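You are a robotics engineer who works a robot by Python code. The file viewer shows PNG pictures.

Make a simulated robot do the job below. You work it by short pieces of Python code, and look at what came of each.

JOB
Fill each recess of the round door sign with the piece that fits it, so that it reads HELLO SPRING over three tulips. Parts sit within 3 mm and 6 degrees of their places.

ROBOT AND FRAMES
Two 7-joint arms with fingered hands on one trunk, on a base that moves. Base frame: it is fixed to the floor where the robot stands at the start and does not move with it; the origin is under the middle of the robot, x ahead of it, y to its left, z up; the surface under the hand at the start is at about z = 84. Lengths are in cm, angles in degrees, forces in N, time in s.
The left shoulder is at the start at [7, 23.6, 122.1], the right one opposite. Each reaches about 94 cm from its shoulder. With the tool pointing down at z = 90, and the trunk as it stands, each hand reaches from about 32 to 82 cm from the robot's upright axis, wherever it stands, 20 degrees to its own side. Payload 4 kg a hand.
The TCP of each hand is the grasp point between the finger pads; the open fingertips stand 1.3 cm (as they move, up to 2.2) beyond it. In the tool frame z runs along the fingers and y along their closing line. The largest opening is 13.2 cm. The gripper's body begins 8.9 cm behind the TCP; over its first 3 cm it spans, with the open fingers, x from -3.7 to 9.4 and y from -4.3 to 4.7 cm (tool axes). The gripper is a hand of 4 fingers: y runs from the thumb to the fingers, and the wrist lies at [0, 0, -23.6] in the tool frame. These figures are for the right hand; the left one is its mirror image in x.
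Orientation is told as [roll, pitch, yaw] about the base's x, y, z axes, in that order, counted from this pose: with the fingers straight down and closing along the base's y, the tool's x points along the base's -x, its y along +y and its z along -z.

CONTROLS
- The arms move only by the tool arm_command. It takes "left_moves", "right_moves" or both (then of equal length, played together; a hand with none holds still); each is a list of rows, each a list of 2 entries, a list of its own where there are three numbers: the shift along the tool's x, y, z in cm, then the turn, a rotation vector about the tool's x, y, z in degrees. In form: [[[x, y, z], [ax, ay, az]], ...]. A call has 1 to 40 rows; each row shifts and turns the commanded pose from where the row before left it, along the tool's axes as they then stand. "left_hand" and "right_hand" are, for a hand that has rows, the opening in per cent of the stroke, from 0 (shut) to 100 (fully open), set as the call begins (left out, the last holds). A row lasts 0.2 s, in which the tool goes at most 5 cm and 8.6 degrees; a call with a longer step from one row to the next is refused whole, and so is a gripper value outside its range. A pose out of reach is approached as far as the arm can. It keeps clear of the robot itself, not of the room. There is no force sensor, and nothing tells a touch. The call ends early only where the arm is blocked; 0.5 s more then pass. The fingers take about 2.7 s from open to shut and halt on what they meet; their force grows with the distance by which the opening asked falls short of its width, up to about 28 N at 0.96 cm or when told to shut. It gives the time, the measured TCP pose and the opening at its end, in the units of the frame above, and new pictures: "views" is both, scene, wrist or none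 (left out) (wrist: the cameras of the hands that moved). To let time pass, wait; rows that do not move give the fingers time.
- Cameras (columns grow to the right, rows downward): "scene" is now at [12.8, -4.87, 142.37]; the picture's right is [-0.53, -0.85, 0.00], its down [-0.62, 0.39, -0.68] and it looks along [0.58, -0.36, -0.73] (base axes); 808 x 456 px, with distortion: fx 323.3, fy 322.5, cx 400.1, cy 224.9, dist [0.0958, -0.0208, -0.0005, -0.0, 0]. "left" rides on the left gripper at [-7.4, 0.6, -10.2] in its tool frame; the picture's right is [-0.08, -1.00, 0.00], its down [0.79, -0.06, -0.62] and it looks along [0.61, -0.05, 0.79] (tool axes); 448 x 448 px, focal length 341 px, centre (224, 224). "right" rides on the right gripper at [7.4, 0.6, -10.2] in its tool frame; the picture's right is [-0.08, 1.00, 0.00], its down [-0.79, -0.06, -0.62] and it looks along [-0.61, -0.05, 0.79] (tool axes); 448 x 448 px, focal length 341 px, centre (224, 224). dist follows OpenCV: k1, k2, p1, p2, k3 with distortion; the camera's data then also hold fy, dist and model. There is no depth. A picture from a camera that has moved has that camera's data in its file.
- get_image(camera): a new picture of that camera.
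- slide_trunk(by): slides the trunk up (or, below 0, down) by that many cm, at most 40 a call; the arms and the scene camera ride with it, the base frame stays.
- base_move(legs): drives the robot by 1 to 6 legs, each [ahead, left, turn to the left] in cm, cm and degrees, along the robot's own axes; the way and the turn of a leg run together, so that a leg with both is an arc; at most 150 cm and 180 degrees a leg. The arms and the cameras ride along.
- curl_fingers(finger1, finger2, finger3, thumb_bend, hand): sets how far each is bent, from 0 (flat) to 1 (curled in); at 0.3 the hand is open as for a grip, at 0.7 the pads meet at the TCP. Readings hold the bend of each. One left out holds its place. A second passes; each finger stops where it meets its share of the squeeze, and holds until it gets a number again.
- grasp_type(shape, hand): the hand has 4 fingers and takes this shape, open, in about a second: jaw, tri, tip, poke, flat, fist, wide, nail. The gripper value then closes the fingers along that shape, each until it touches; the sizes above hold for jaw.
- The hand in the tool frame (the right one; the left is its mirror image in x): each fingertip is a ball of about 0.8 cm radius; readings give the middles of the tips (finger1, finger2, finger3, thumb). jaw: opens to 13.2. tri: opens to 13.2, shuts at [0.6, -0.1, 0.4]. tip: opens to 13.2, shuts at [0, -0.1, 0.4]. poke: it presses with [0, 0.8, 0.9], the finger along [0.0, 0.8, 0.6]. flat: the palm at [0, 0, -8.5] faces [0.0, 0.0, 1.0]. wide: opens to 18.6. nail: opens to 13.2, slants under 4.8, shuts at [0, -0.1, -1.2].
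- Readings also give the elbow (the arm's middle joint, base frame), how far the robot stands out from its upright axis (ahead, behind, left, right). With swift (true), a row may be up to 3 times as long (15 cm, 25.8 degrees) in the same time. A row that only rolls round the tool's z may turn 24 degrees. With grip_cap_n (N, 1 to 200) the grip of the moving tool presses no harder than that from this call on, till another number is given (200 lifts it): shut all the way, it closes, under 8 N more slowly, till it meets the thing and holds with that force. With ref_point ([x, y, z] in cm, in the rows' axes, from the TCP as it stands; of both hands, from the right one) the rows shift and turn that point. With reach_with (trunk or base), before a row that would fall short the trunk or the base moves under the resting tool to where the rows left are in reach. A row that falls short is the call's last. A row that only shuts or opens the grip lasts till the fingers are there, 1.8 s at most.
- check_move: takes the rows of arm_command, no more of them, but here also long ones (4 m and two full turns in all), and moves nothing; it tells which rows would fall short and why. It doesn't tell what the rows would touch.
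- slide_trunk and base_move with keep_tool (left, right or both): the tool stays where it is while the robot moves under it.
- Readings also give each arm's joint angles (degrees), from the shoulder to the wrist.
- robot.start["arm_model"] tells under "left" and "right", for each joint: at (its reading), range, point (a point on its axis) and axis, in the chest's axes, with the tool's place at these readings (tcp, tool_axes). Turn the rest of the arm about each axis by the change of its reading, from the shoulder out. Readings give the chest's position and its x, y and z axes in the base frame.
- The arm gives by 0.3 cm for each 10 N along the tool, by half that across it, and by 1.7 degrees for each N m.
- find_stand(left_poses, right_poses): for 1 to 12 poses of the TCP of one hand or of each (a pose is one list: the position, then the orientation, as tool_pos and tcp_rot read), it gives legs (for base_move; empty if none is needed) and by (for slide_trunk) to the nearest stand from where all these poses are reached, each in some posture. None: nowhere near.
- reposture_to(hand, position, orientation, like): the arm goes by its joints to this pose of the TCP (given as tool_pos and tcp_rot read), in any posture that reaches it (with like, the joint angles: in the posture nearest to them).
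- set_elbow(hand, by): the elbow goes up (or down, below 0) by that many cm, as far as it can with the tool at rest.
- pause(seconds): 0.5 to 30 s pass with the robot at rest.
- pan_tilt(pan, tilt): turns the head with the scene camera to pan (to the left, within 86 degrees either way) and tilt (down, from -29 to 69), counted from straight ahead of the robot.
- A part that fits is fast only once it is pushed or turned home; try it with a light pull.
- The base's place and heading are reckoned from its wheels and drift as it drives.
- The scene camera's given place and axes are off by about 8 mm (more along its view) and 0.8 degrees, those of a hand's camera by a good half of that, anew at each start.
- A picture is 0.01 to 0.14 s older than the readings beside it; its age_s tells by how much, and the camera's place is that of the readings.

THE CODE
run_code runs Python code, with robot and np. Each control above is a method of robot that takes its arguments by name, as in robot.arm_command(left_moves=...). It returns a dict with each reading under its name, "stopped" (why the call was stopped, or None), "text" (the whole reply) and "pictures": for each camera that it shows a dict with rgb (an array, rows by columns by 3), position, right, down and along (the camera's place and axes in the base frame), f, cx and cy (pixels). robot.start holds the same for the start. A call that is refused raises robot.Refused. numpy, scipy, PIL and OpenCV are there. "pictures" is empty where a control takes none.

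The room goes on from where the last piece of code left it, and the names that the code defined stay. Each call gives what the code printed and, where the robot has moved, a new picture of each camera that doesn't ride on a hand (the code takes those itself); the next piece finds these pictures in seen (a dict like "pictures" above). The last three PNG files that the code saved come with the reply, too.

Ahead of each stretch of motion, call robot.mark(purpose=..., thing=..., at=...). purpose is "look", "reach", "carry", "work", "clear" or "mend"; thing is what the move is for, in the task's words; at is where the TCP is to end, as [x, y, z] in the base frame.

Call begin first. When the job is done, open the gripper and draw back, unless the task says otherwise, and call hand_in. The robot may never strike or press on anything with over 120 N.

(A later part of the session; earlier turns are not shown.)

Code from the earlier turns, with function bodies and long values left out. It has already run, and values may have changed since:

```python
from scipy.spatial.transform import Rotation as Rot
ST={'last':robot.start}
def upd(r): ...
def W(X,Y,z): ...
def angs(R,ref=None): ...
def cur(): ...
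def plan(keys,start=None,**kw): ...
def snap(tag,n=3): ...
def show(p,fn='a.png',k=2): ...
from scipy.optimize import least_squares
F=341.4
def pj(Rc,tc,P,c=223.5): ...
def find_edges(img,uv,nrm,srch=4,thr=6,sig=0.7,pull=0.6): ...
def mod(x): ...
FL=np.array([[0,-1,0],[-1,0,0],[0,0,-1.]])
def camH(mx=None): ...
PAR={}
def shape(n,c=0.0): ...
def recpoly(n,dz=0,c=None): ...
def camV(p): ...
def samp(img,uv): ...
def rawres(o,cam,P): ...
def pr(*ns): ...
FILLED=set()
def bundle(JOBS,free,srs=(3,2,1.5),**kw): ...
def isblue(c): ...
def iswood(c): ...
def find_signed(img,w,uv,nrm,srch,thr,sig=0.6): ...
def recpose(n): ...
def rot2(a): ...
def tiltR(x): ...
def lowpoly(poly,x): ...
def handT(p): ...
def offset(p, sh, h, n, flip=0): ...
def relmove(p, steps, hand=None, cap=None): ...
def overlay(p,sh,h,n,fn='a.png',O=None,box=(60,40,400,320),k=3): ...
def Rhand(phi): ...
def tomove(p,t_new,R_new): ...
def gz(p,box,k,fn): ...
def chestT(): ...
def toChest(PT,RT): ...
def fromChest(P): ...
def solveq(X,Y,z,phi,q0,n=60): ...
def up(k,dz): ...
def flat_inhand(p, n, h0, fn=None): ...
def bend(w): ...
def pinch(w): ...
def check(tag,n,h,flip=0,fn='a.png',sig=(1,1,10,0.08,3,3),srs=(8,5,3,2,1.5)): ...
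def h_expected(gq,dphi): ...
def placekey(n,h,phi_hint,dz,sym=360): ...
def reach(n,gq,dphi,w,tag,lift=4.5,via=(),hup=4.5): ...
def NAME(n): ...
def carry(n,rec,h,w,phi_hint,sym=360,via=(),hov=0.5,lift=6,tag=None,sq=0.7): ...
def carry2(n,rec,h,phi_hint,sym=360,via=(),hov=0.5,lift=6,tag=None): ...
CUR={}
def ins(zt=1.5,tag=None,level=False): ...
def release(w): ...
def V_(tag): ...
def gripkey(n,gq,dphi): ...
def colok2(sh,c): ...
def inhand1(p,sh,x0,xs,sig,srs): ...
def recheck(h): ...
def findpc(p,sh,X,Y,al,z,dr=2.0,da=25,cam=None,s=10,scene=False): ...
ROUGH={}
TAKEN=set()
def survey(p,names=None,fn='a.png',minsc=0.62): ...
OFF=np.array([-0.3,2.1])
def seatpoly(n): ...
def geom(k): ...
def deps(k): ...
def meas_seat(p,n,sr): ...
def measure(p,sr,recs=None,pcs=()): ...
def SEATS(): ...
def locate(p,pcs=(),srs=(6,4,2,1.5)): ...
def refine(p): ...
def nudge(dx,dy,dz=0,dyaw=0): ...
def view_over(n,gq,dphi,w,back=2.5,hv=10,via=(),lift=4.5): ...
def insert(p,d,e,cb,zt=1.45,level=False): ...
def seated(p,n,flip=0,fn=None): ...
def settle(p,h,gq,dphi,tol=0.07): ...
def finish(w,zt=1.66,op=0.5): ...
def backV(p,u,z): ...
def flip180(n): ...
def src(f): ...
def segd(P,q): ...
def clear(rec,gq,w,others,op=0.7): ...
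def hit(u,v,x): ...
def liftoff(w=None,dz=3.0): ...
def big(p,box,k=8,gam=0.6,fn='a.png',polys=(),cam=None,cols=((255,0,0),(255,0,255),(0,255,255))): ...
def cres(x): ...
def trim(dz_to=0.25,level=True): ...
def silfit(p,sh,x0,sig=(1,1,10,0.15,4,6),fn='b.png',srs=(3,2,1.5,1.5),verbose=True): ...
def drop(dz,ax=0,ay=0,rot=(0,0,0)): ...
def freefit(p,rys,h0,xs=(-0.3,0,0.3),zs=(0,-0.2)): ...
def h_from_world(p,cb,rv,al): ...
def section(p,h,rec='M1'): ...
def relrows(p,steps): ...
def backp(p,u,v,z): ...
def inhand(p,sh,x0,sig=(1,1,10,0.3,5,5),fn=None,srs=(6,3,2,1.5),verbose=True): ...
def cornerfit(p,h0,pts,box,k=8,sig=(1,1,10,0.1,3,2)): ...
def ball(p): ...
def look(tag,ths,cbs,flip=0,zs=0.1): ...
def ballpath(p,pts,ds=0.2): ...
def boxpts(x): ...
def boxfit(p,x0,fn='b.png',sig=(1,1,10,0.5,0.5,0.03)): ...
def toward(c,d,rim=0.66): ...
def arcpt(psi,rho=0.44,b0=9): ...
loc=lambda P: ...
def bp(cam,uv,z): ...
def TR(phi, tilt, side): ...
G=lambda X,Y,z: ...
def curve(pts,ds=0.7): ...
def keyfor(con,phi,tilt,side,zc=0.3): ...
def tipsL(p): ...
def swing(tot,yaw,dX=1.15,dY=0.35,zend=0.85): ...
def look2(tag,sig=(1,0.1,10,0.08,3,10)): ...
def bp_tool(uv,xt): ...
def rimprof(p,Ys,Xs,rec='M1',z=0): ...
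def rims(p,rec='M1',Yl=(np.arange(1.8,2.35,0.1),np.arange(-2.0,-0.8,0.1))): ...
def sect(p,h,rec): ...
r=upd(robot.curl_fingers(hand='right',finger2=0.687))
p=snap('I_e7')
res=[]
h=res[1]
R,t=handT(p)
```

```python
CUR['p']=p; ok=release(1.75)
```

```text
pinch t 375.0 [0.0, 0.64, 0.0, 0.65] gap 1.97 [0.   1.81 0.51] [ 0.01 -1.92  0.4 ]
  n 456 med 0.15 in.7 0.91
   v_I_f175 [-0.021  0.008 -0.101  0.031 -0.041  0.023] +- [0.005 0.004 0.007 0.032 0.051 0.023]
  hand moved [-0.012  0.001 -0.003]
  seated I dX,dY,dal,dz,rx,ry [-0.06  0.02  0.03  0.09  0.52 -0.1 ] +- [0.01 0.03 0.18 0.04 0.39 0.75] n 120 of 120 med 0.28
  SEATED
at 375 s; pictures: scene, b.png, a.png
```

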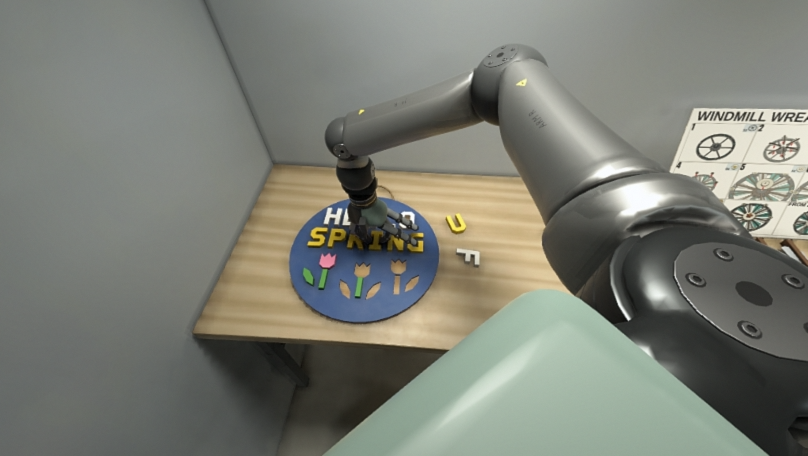

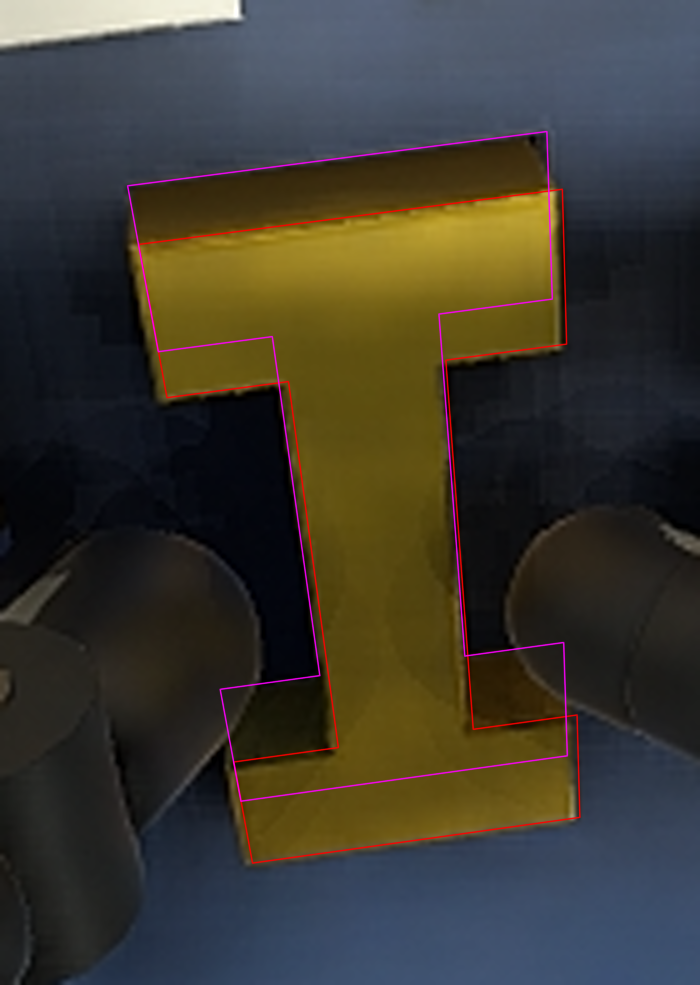

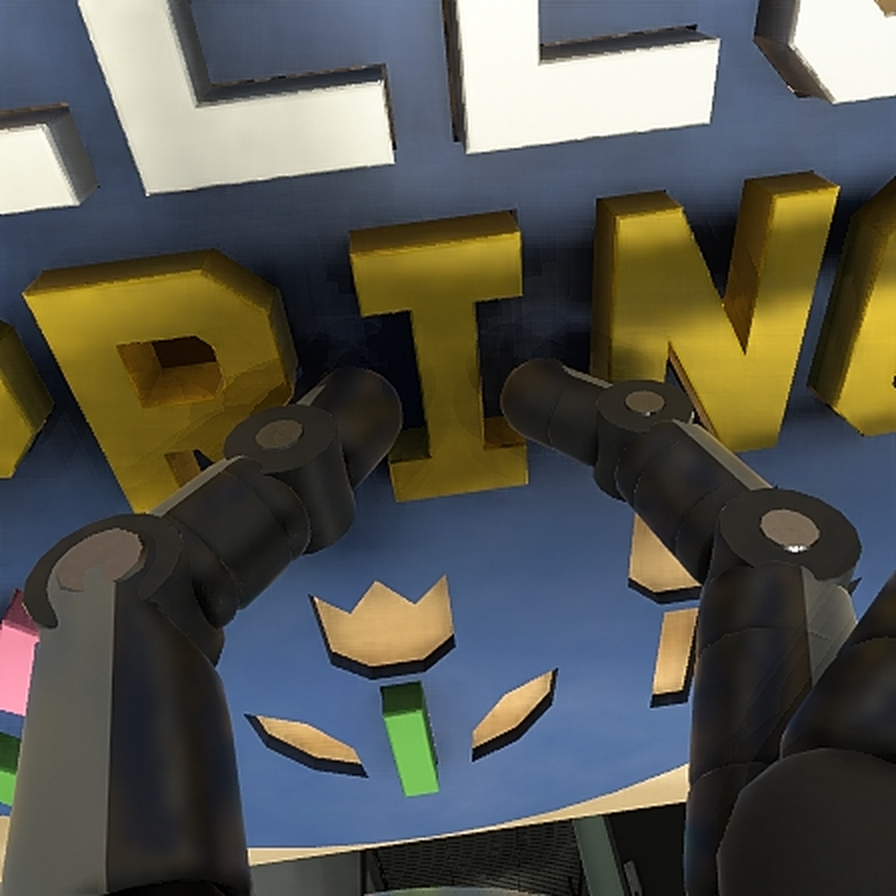

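```python
refine(CUR['pf'])
GZ=0.30; SIDE=-2.0; PX=0.03
k=gripkey('st3',(0.1,0),90); c=ST['cmd'].copy()
via=[np.r_[-35,61,c[2]+5,140,0,-3]]
rows,A=plan([up(c,4.5)]+via+[up(k,4.5),k],start=c,blend=3.5,amax=1.4); t=robot.check_move(right_moves=rows)['text']; print(k.round(2),len(rows),t)
pv=V_('st2_b'); print(cur().round(1), angs(pv['tR']) if 'tR' in pv else None)
```

```text
n 9404 med 0.12 in.7 0.94
[-14.96  50.23  85.64 105.82   0.    -2.  ] 17 every row is in reach
right fingertips at the last pose, as now bent (base frame): [[31.8, -27.2, 87.2], [39.9, -30.7, 85.1], [34.7, -23.6, 87.2], [42.8, -33.0, 85.1]]
[-59.6  68.9  87.4 181.    0.9  -5.9] [-0.8  0.1 -2. ]
at 375 s; pictures: scene
```

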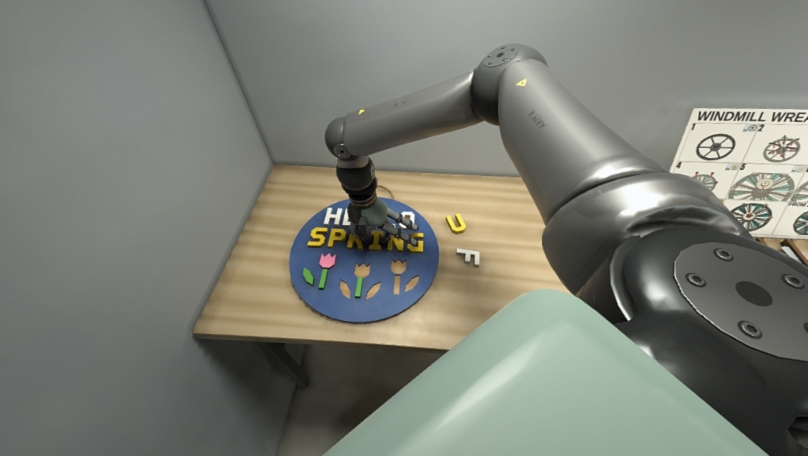

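```python
liftoff(dz=2.5)
p,h=reach('st3',(-0.2,0.15),90,5.9,'st3_b',lift=2.0,via=via)
print(h.round(2),p['tips'])
```

```text
t 376.1 stop None T [-59.52, 68.95, 89.73, 181.0, 0.9, -5.9] w 11.13 q [90.4, 36.8, -115.2, 85.3, -71.0, 1.2, -91.2] elbowT [-37.0, 65.0, 133.0] tips [0.0, 1.81, 0.51] [0.01, -1.92, 0.4]
  err [0.15, -0.2, 0.07, -0.02, 0.36, 0.1] 3 rows
t 380.2 stop None T [-15.28, 50.09, 85.57, 106.0, 0.0, -1.8] w 5.87 q [88.3, 125.2, -129.7, 126.5, -56.2, -21.6, -70.7] elbowT [2.0, 36.0, 133.0] tips [0.01, 3.65, 0.56] [0.0, -3.86, 0.43]
  err [0.01, -0.2, -0.07, 0.18, 0.0, 0.2] 16 rows
  inhand [  0.06  -0.11 -90.77  -0.36   0.34  -2.01] +- [0.01 0.03 0.4  0.04 0.43 0.49] n 58 32 med 0.12 low -0.09 scores [88, 79, 88, 79, 88, 88]
  vs expected [ 0.18  0.09 -0.77 -0.06  0.34 -0.01]
[  0.06  -0.11 -90.77  -0.36   0.34  -2.01] [[ 2.26 10.29 -1.38]
 [ 0.01  3.65  0.56]
 [-2.24 10.24 -1.34]
 [ 0.   -3.86  0.43]]
at 380 s; pictures: scene, b.png, a.png
```

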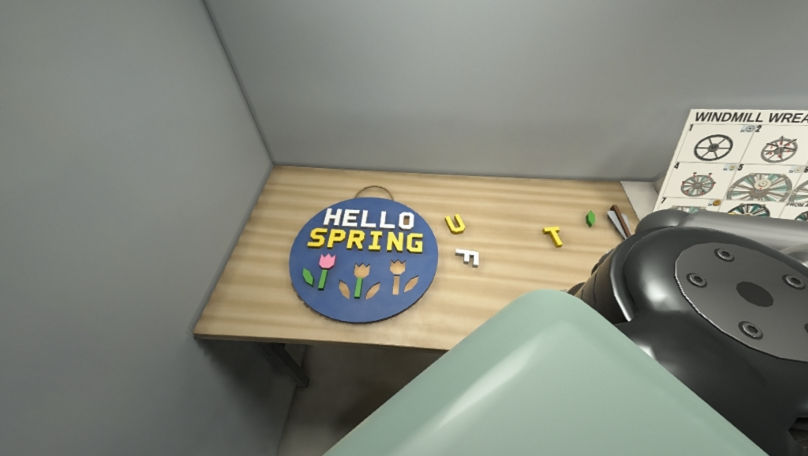

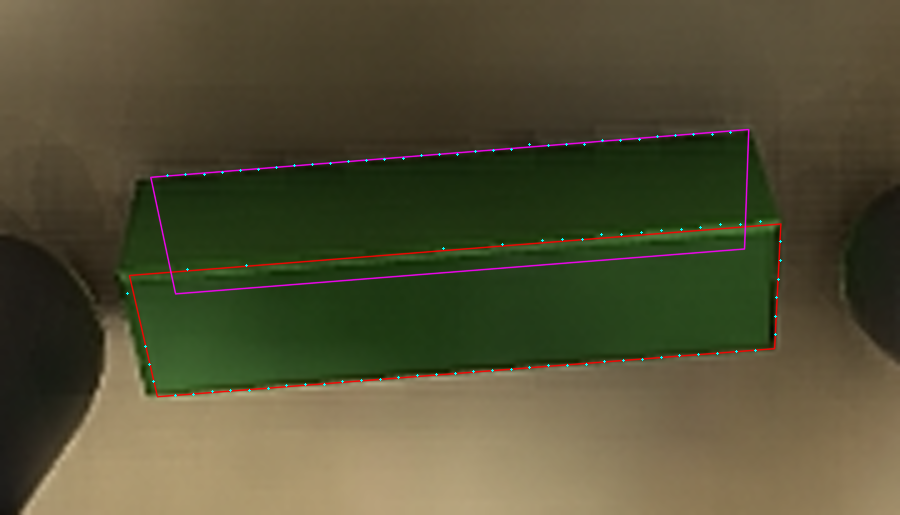

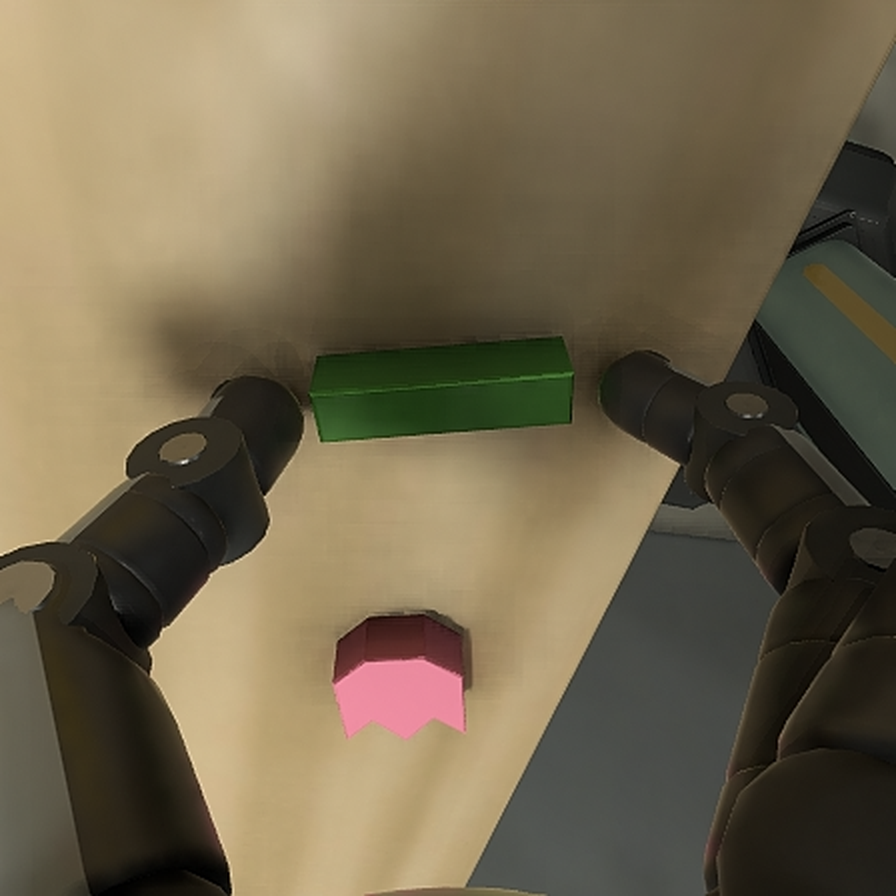

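```python
TAKEN.add('st3')
carry('st3','M3',h,4.96,91,sym=180,hov=0.35,via=[np.r_[-33,58,92,98,0,-2]])
print(CUR['h'].round(2),CUR['p']['tips'])
```

```text
pinch t 381.4 [0.0, 0.55, 0.0, 0.58] gap 4.57 [-0.08  3.19  0.52] [-0.07 -3.14  0.4 ]
  inhand [ -0.19  -0.15 -90.43  -0.37   1.08  -2.06] +- [0.02 0.04 1.01 0.05 0.77 1.52] n 55 32 med 0.1 low -0.01 scores [85, 76, 76, 85, 76, 85]
place [-53.07  57.57  87.55  91.85   1.08  -2.06] 0.0
t 385.6 stop None T [-52.95, 57.38, 87.65, 92.0, 0.9, -1.7] w 12.25 q [83.3, 51.4, -111.4, 113.6, -67.4, -12.6, 9.2] elbowT [-28.0, 64.0, 130.0] tips [-0.08, 3.19, 0.52] [-0.03, -3.11, 0.28]
  err [0.12, -0.2, 0.1, 0.15, -0.18, 0.36] 15 rows
  n 353 med 0.1 in.7 0.98
   v_st3_d [ 0.015  0.032  0.033  0.076  0.007 -0.029] +- [0.007 0.007 0.014 0.073 0.05  0.038]
  inhand [ -0.17  -0.14 -91.28  -0.37   2.53  -4.36] +- [0.02 0.04 1.22 0.05 0.8  1.9 ] n 56 32 med 0.12 low 0.02 scores [81, 81, 81, 80, 81, 80]
  OFFSET [ 0.08  -0.066  0.38 ] rot [ 2.65  1.69 -0.75] tcp over sign 2.21 idle [0.0, 0.0]
[ -0.17  -0.14 -91.28  -0.37   2.53  -4.36] [[ 2.27 10.37 -1.32]
 [-0.08  3.19  0.52]
 [-2.25 10.43 -1.31]
 [-0.03 -3.11  0.28]]
at 386 s; pictures: scene, b.png, a.png
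```

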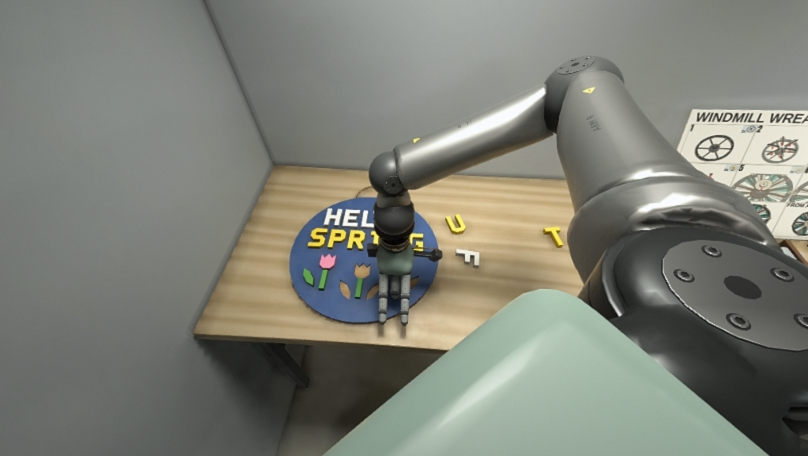

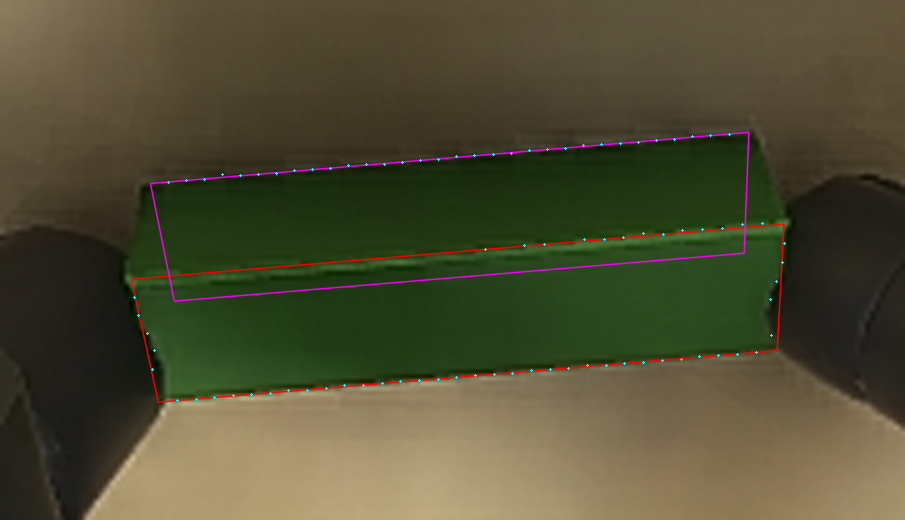

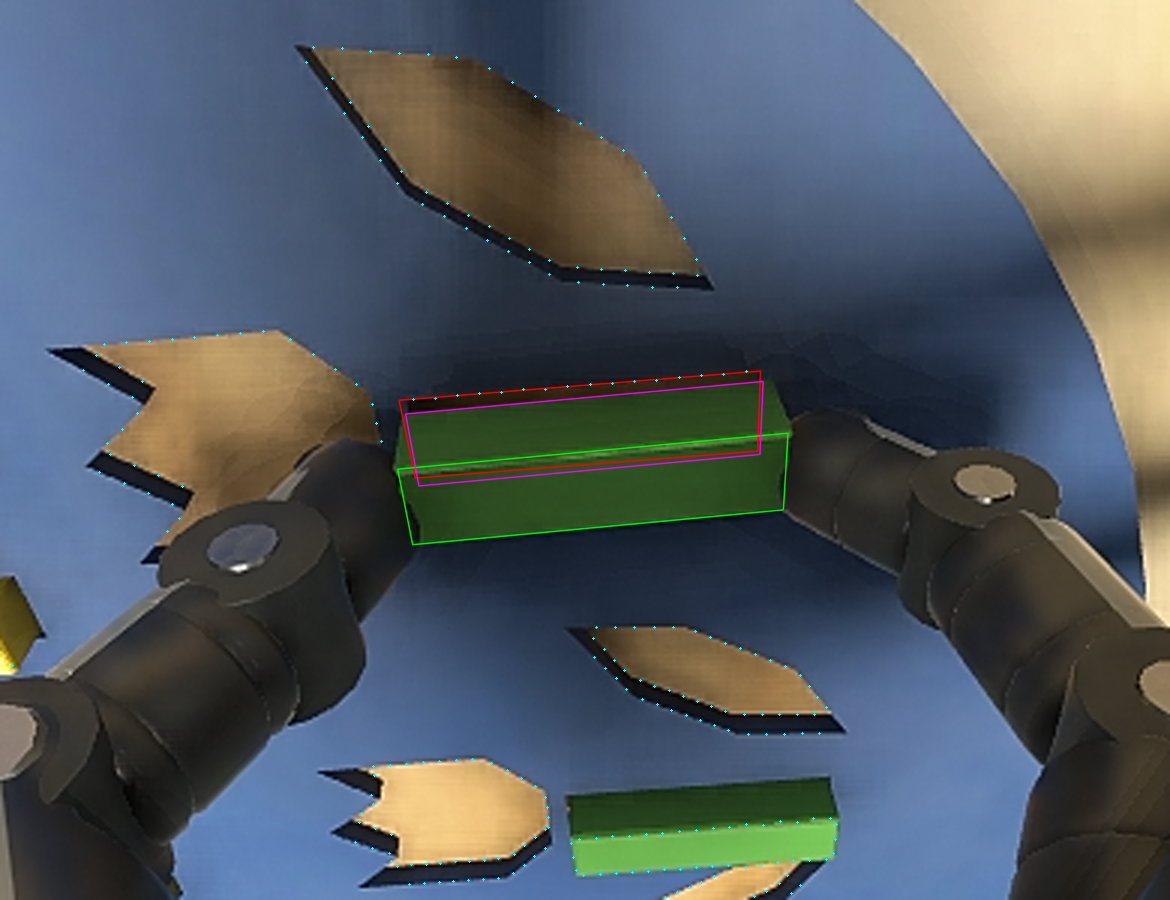

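```python
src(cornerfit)
p=CUR['p']
hb=silfit(V_('st3_b'),'stem',np.array([0.1,-0.15,-90.7,-0.26,0,-2]),sig=(1,1,10,0.3,0.3,0.3),fn='b.png')
h=silfit(p,'stem',np.array([-0.17,-0.2,-90.5,-0.27,1,-2]),sig=(1,1,10,0.3,3,3),fn='a.png'); recheck(h)
```

```text
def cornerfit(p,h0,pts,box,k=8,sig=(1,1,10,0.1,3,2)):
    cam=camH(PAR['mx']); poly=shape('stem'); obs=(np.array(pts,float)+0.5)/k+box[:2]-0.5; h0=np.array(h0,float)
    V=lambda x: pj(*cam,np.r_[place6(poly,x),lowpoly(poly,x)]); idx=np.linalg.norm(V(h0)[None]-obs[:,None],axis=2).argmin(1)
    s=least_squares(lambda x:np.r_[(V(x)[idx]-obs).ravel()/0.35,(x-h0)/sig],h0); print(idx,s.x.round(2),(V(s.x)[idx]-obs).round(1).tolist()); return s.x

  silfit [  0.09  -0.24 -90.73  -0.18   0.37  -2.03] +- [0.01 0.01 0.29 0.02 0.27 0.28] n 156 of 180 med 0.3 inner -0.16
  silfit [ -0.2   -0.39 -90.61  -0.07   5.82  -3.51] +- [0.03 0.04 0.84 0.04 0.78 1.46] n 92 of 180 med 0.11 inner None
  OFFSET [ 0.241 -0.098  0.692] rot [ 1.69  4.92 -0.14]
at 386 s; pictures: b.png, a.png
```

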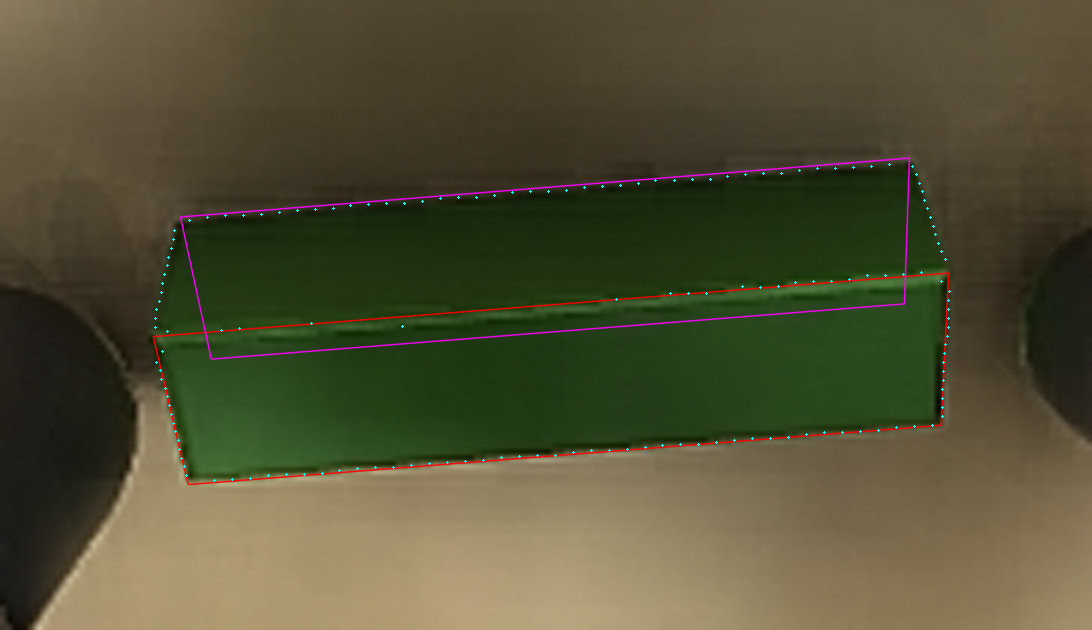

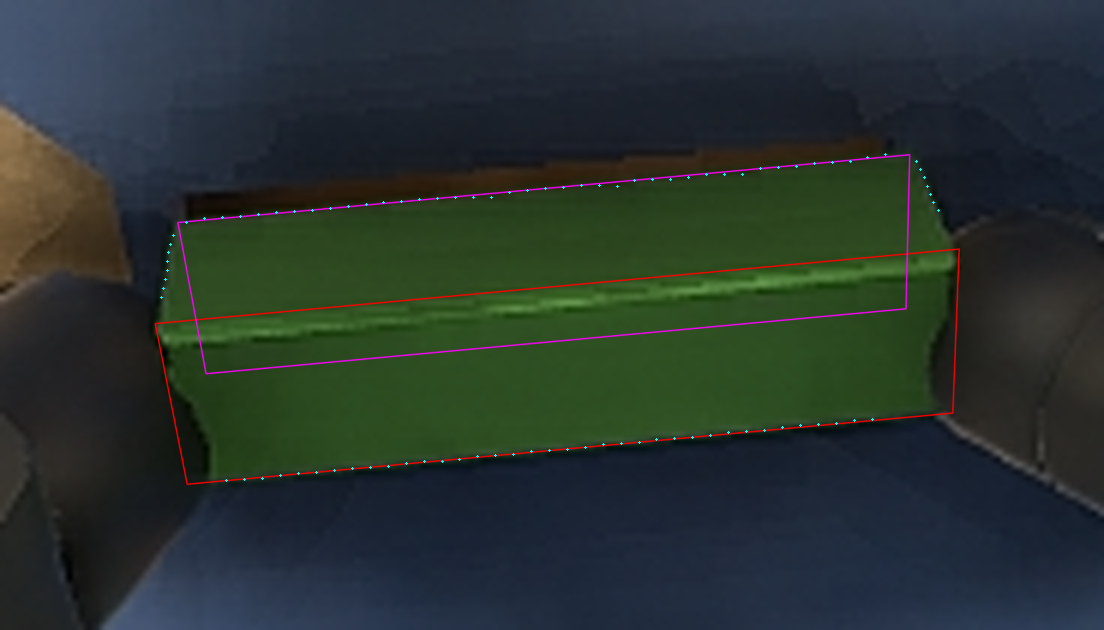

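```python
from scipy.spatial import ConvexHull
def bevpts(b,w=1.18,L=4.98,H=1.5):
    P=[]
    for sx in(-1,1):
        for sy in(-1,1):
            for sz in(0,1):
                zf=-H*sz; zi=-b if sz==0 else -H+b
                P+=[[sx*w/2,sy*(L/2-b),zi],[sx*(w/2-b),sy*L/2,zi],[sx*(w/2-b),sy*(L/2-b),zf]]
    return np.array(P)
def bevfit(p,x0,sig,fn=None,srs=(4,2.5,1.5)):
    cam=camH(PAR['mx']); x0=np.array(x0,float); x=x0.copy(); img=p['f32']
    def V(x):
        Rp=tiltR(x).as_matrix()@Rot.from_euler('z',x[2],degrees=True).as_matrix()
        return pj(*cam,bevpts(x[6],L=x[7])@Rp.T+[x[0],x[1],x[3]])
    tips=p['tips']@FL; tu=pj(*cam,tips[[1,3]]); tr=np.array([0.8,1.0])*F/np.linalg.norm(tips[[1,3]]-cam[1],axis=1)+3
    for sr in srs:
        u=V(x); hv=ConvexHull(u).vertices; c=u[hv].mean(0); E=[]
        for a,b in zip(hv,np.roll(hv,-1)):
            L=np.linalg.norm(u[b]-u[a])
            if L<6: continue
            t=(u[b]-u[a])/L; nr=np.array([t[1],-t[0]]); nr*=np.sign(nr@(c-u[a]))
            for s in np.arange(1.5,L-1.4,1.0 if L<40 else 2.0): E.append((a,b,*(u[a]+t*s),*nr))
        E=np.array(E); m,ok,g=find_edges(img,E[:,2:4],E[:,4:6],sr,2.5); nr=E[:,4:6]
        ok&=colok2('stem',samp(img,m+2*nr))&(np.linalg.norm(m[:,None]-tu[None],axis=2)>tr).all(1)
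        A=E[ok,0].astype(int); B=E[ok,1].astype(int); M=m[ok]; N0=nr[ok]
        def raw(x):
            u=V(x); t=u[B]-u[A]; t/=np.linalg.norm(t,axis=1)[:,None]; nn=np.c_[t[:,1],-t[:,0]]; nn*=np.sign((nn*N0).sum(1))[:,None]; return ((M-u[A])*nn).sum(1)
        sol=least_squares(lambda x:np.r_[(lambda e:np.sign(e)*np.sqrt(np.log1p(e*e))*0.6)(raw(x)/0.5),(x-x0)/np.array(sig)],x,x_scale='jac'); x=sol.x
    print('bev',x.round(3),'+-',np.sqrt(np.diag(np.linalg.inv(sol.jac.T@sol.jac))).round(2),len(M),np.median(np.abs(raw(x))).round(2)); return x
xb_=bevfit(V_('st3_b'),[0.09,-0.2,-90.7,-0.24,0,-2,0.06,4.98],[1,1,10,0.07,0.3,0.3,0.05,0.05])
xd_=bevfit(p,np.r_[-0.2,-0.22,-90.6,xb_[3],1,-2.5,xb_[6:]],[1,1,10,0.06,4,2,0.002,0.002])
recheck(xd_[:6]+[0,0,0,-0.03,0,0])
```

```text
bev [  0.106  -0.175 -90.856  -0.223   0.011  -2.005   0.047   5.019] +- [0.01 0.04 0.24 0.06 0.3  0.28 0.01 0.02] 196 0.13
bev [ -0.182  -0.287 -90.636  -0.138   3.215  -3.394   0.047   5.019] +- [0.02 0.03 0.68 0.03 0.73 1.09 0.   0.  ] 141 0.12
  OFFSET [ 0.208 -0.091  0.589] rot [ 1.66  2.32 -0.12]
at 386 s; pictures: none, as the robot has not moved
```

```python
xd_=bevfit(p,np.r_[-0.2,-0.22,-90.6,-0.21,1,-2.5,xb_[6:]],[1,1,10,0.015,4,2,0.002,0.002]); recheck(xd_[:6]+[0,0,0,-0.03,0,0])
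C=CUR; d,e,cb=C['d'],C['e'],C['cb']; t0=handT(p)[1]
relmove(p,[([-d[0]*0.7,-d[1]*0.7,(0.18-d[2])*0.5],[-e[0]*0.4,-e[1]*0.5,0],cb),([-d[0],-d[1],0.18-d[2]],[-e[0]*0.7,-e[1]*0.9,-e[2]*0.5],cb)])
def lookst(tag):
    global xd_
    t0=handT(CUR['p'])[1]; p=snap(tag); O=locate(p); CUR['p']=p; print('  hand moved',(handT(p)[1]-t0).round(3),'tcp over sign',round(handT(p)[1][2]-PAR['sign'][3],2))
    xd_=bevfit(p,xd_,[1,1,10,0.015,4,2,0.002,0.002],srs=(2.5,1.5)); recheck(xd_[:6]+[0,0,0,-0.03,0,0])
    R,t=handT(p); big(p,(140,150,305,235),k=7,gam=0.55,fn='a.png',polys=[recpoly(CUR['rec']),lowpoly(shape('stem'),CUR['h'])@R.T+t],cam=camV(p)); return p
p=lookst('st3_t')
```

```text
bev [ -0.193  -0.232 -90.711  -0.202   2.337  -3.469   0.047   5.019] +- [0.02 0.02 0.73 0.01 0.69 1.15 0.   0.  ] 141 0.12
  OFFSET [ 0.177 -0.104  0.524] rot [ 1.77  1.45 -0.18]
t 386.4 stop None T [-53.17, 57.37, 87.15, 92.0, 2.3, -3.0] w 12.25 q [83.0, 49.8, -111.3, 111.2, -68.3, -10.4, 8.7] elbowT [-29.0, 65.0, 130.0] tips [-0.08, 3.19, 0.52] [-0.03, -3.11, 0.28]
  err [0.12, -0.34, -0.05, 0.01, -0.04, 0.34]
  n 354 med 0.11 in.7 0.98
   v_st3_t [ 0.067  0.067 -0.037  0.08  -0.042 -0.003] +- [0.006 0.006 0.013 0.071 0.048 0.036]
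  hand moved [-0.207  0.113 -0.379] tcp over sign 1.83
bev [ -0.193  -0.246 -90.694  -0.194   3.239  -3.561   0.047   5.019] +- [0.02 0.02 0.72 0.01 0.66 1.16 0.   0.  ] 140 0.13
  OFFSET [ 0.003 -0.025  0.163] rot [ 0.58  0.9  -0.16]
at 386 s; pictures: scene, a.png
```

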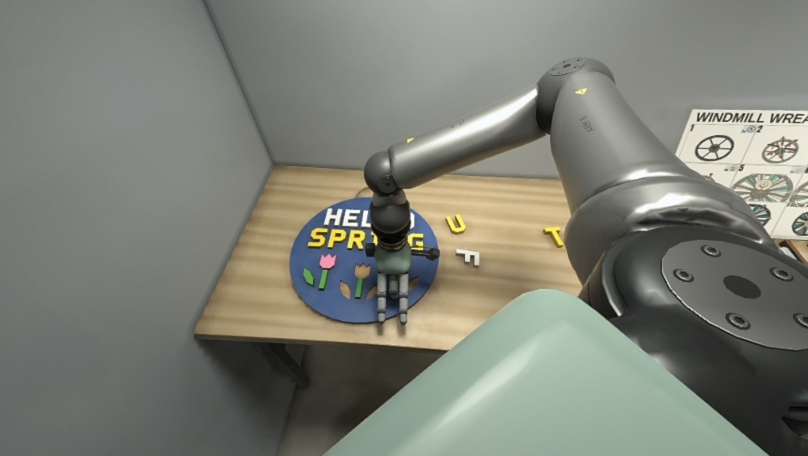

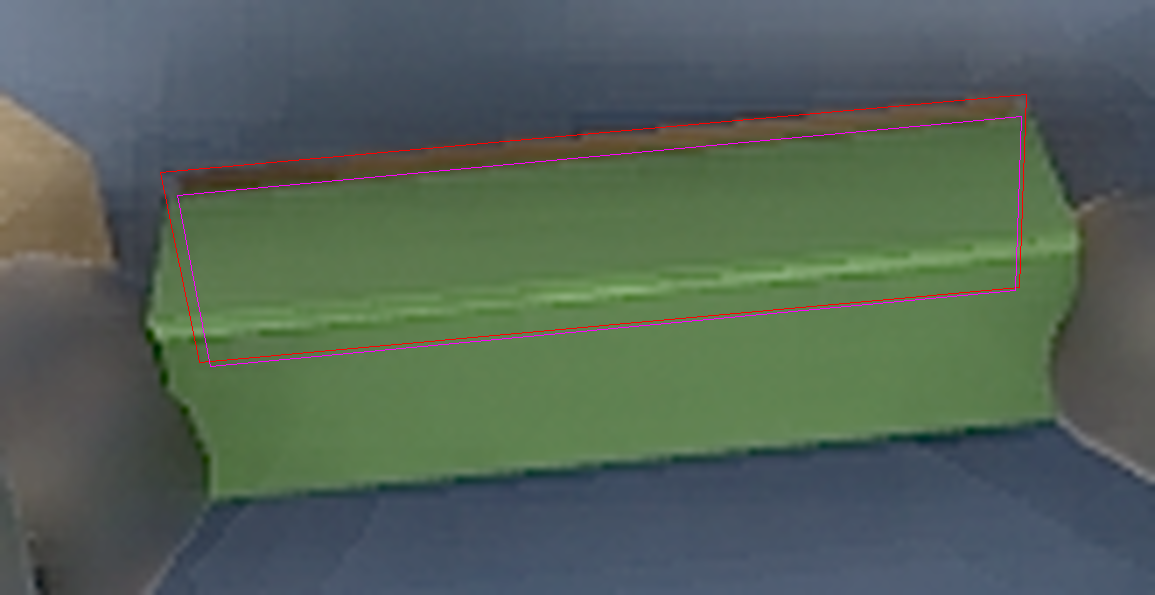

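```python
relmove(p,[([0,0.02,-0.2],[0,0,0],None),([0,0.02,-0.42],[0,0,0],None)])
p=lookst('st3_e')
```

```text
t 387.3 stop None T [-53.18, 57.55, 86.83, 92.0, 2.2, -3.0] w 12.26 q [82.5, 49.6, -111.4, 110.6, -67.8, -10.5, 8.3] elbowT [-29.0, 64.0, 130.0] tips [-0.08, 3.19, 0.52] [-0.03, -3.11, 0.28]
  err [0.11, -0.18, 0.05, 0.01, -0.14, 0.34]
  n 327 med 0.11 in.7 0.97
   v_st3_e [-0.047 -0.039 -0.002  0.014 -0.035 -0.011] +- [0.007 0.006 0.013 0.071 0.052 0.037]
  hand moved [-0.061  0.009 -0.367] tcp over sign 1.46
bev [ -0.184  -0.218 -90.686  -0.188  -0.435  -3.452   0.046   5.02 ] +- [0.02 0.02 0.7  0.01 0.8  1.02 0.   0.  ] 143 0.13
  OFFSET [ 0.007 -0.007 -0.199] rot [ 0.59 -2.73 -0.11]
at 387 s; pictures: scene, a.png
```

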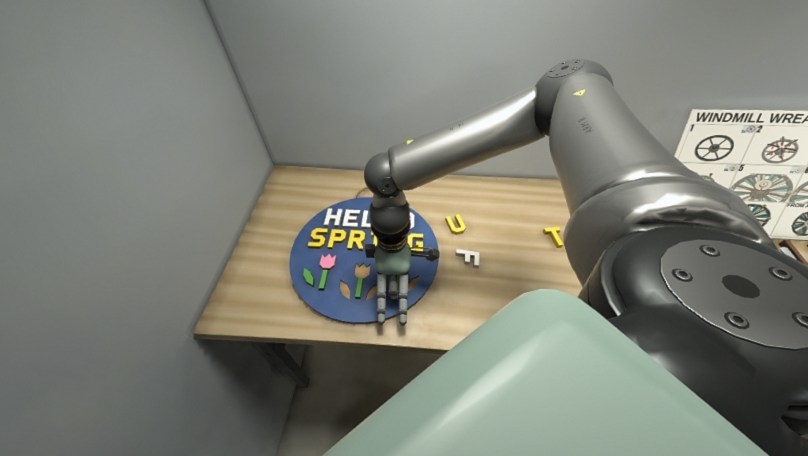

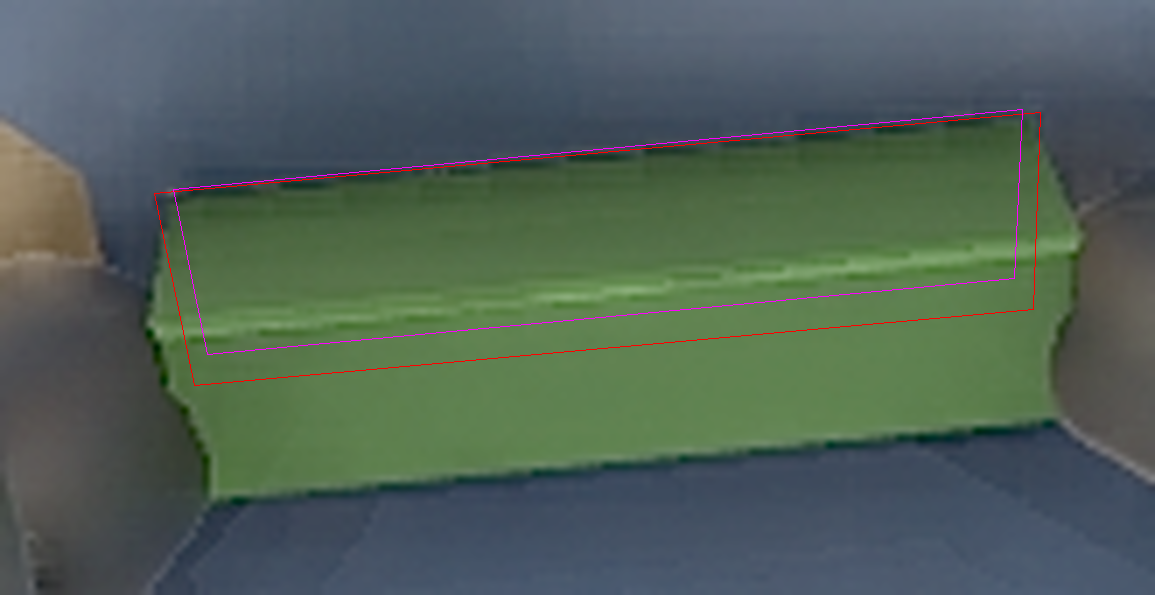

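```python
ok=release(5.76)
if ok: refine(CUR['pf'])
```

```text
pinch t 388.3 [0.0, 0.52, 0.0, 0.52] gap 5.97 [0.07 3.77 0.52] [ 0.03 -3.96  0.22]
  n 323 med 0.11 in.7 0.96
   v_st3_f181 [ 0.091  0.006 -0.009  0.048 -0.036 -0.029] +- [0.007 0.006 0.014 0.071 0.052 0.037]
  hand moved [ 0.012  0.044 -0.069]
  seated M3 dX,dY,dal,dz,rx,ry [ 0.04  0.04 -0.71 -0.01  0.79  2.39] +- [0.03 0.02 1.14 0.05 1.88 1.2 ] n 74 of 76 med 0.14
  NOT SEATED
at 388 s; pictures: scene, b.png, a.png
```

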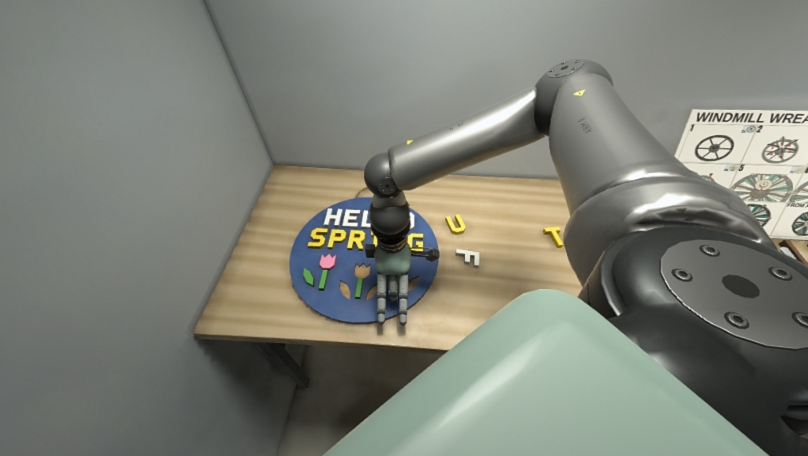

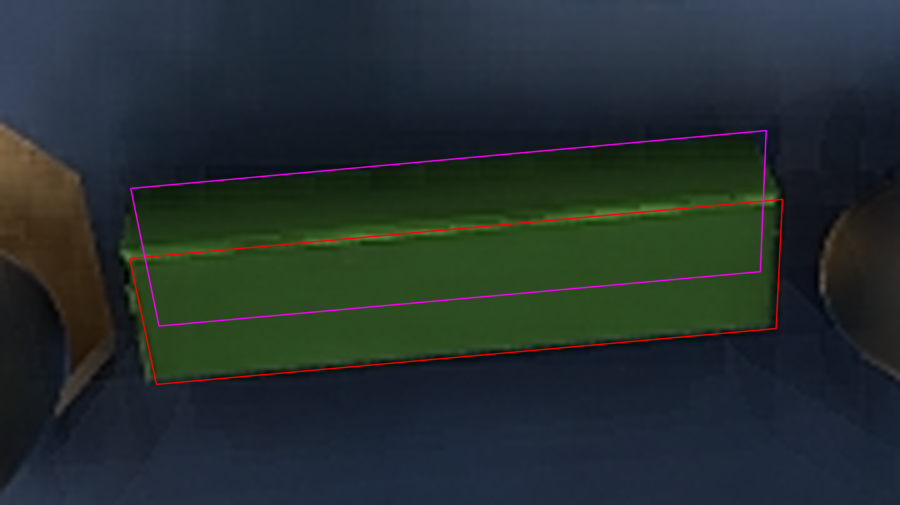

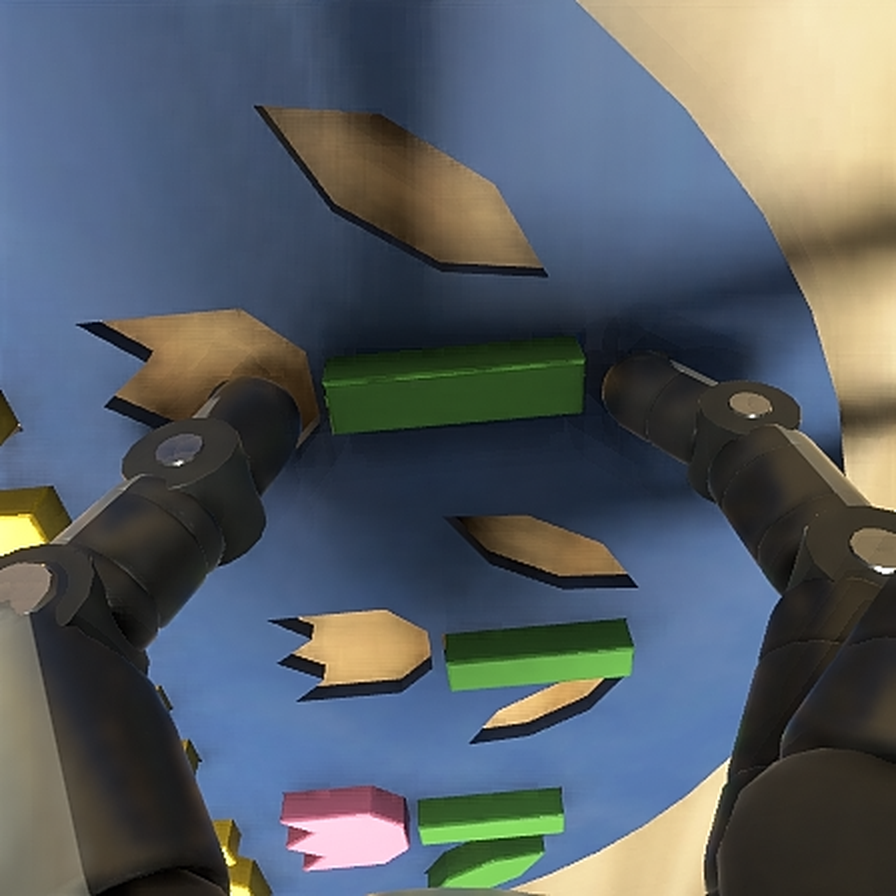

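```python
FILLED.add('M3'); refine(CUR['pf']); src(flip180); print(ROUGH['lf3'],OFF)
GZ=0.27; SIDE=-3.0; PX=-0.03
liftoff(dz=2.5)
p=view_over('lf3',(0,0.4),0,2.6,back=1.5,hv=8,via=[np.r_[-28,59,93,82,0,-3]],lift=2.0)
```

```text
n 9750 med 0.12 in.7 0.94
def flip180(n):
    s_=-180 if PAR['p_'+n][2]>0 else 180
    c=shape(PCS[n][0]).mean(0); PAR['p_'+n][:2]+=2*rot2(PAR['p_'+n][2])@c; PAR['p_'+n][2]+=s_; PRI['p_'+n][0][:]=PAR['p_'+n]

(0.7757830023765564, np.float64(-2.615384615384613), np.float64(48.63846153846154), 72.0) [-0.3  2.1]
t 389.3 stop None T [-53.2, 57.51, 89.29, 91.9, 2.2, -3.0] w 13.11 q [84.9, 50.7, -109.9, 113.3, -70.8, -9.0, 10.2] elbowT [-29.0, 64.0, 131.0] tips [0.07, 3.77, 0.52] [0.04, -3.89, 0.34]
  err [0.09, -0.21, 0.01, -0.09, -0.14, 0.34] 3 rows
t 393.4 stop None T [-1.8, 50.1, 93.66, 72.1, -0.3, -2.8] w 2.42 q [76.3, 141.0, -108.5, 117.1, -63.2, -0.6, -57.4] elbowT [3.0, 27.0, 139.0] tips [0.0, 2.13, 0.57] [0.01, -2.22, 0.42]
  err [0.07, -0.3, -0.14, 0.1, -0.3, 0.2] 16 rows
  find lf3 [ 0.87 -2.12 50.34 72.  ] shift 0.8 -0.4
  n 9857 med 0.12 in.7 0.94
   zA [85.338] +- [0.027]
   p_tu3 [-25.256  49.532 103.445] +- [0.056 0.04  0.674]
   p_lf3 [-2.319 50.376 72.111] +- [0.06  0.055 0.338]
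at 393 s; pictures: scene, a.png
```

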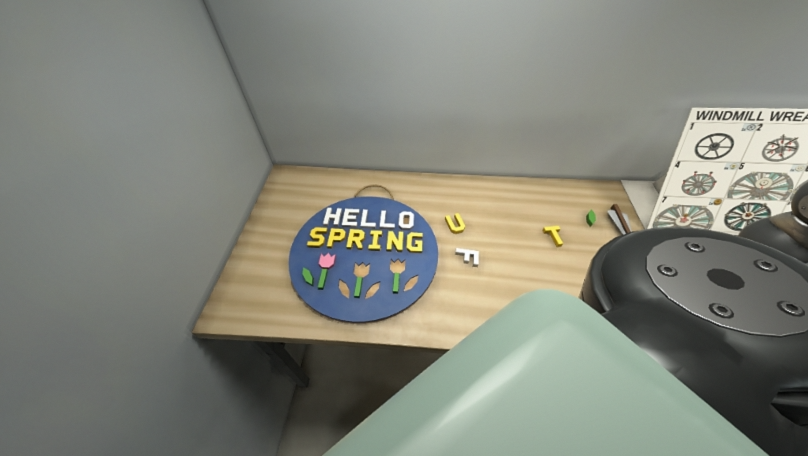

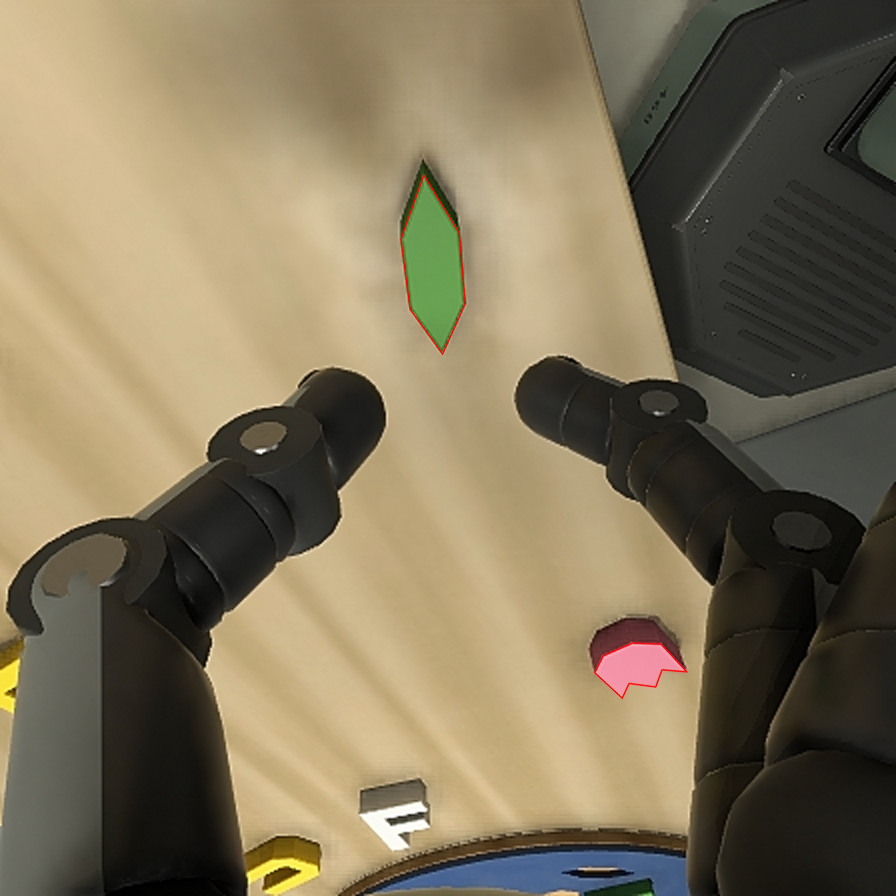

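```python
GZ=0.28
p,h=reach('lf3',(0.2,0.45),0,2.6,'lf3_b',lift=0,hup=3.5)
print(h.round(2),p['tips'])
```

```text
t 394.7 stop None T [-2.65, 50.62, 85.54, 72.1, -0.3, -2.8] w 2.42 q [83.9, 134.6, -123.5, 110.4, -55.0, -6.6, -59.2] elbowT [3.0, 30.0, 134.0] tips [0.0, 2.13, 0.57] [0.01, -2.22, 0.42]
  err [0.02, -0.12, -0.08, -0.01, -0.3, 0.2] 5 rows
  inhand [-0.15 -0.48 -0.09 -0.21 -0.18 -2.9 ] +- [0.01 0.03 0.21 0.05 0.44 0.38] n 70 22 med 0.24 low -0.14 scores [73, 73, 73, 34, 73, 73]
  vs expected [ 0.08 -0.03 -0.09  0.08 -0.18  0.1 ]
[-0.15 -0.48 -0.09 -0.21 -0.18 -2.9 ] [[ 2.26  9.91 -0.96]
 [ 0.    2.13  0.57]
 [-2.32  9.96 -0.85]
 [ 0.01 -2.22  0.42]]
at 395 s; pictures: scene, b.png, a.png
```

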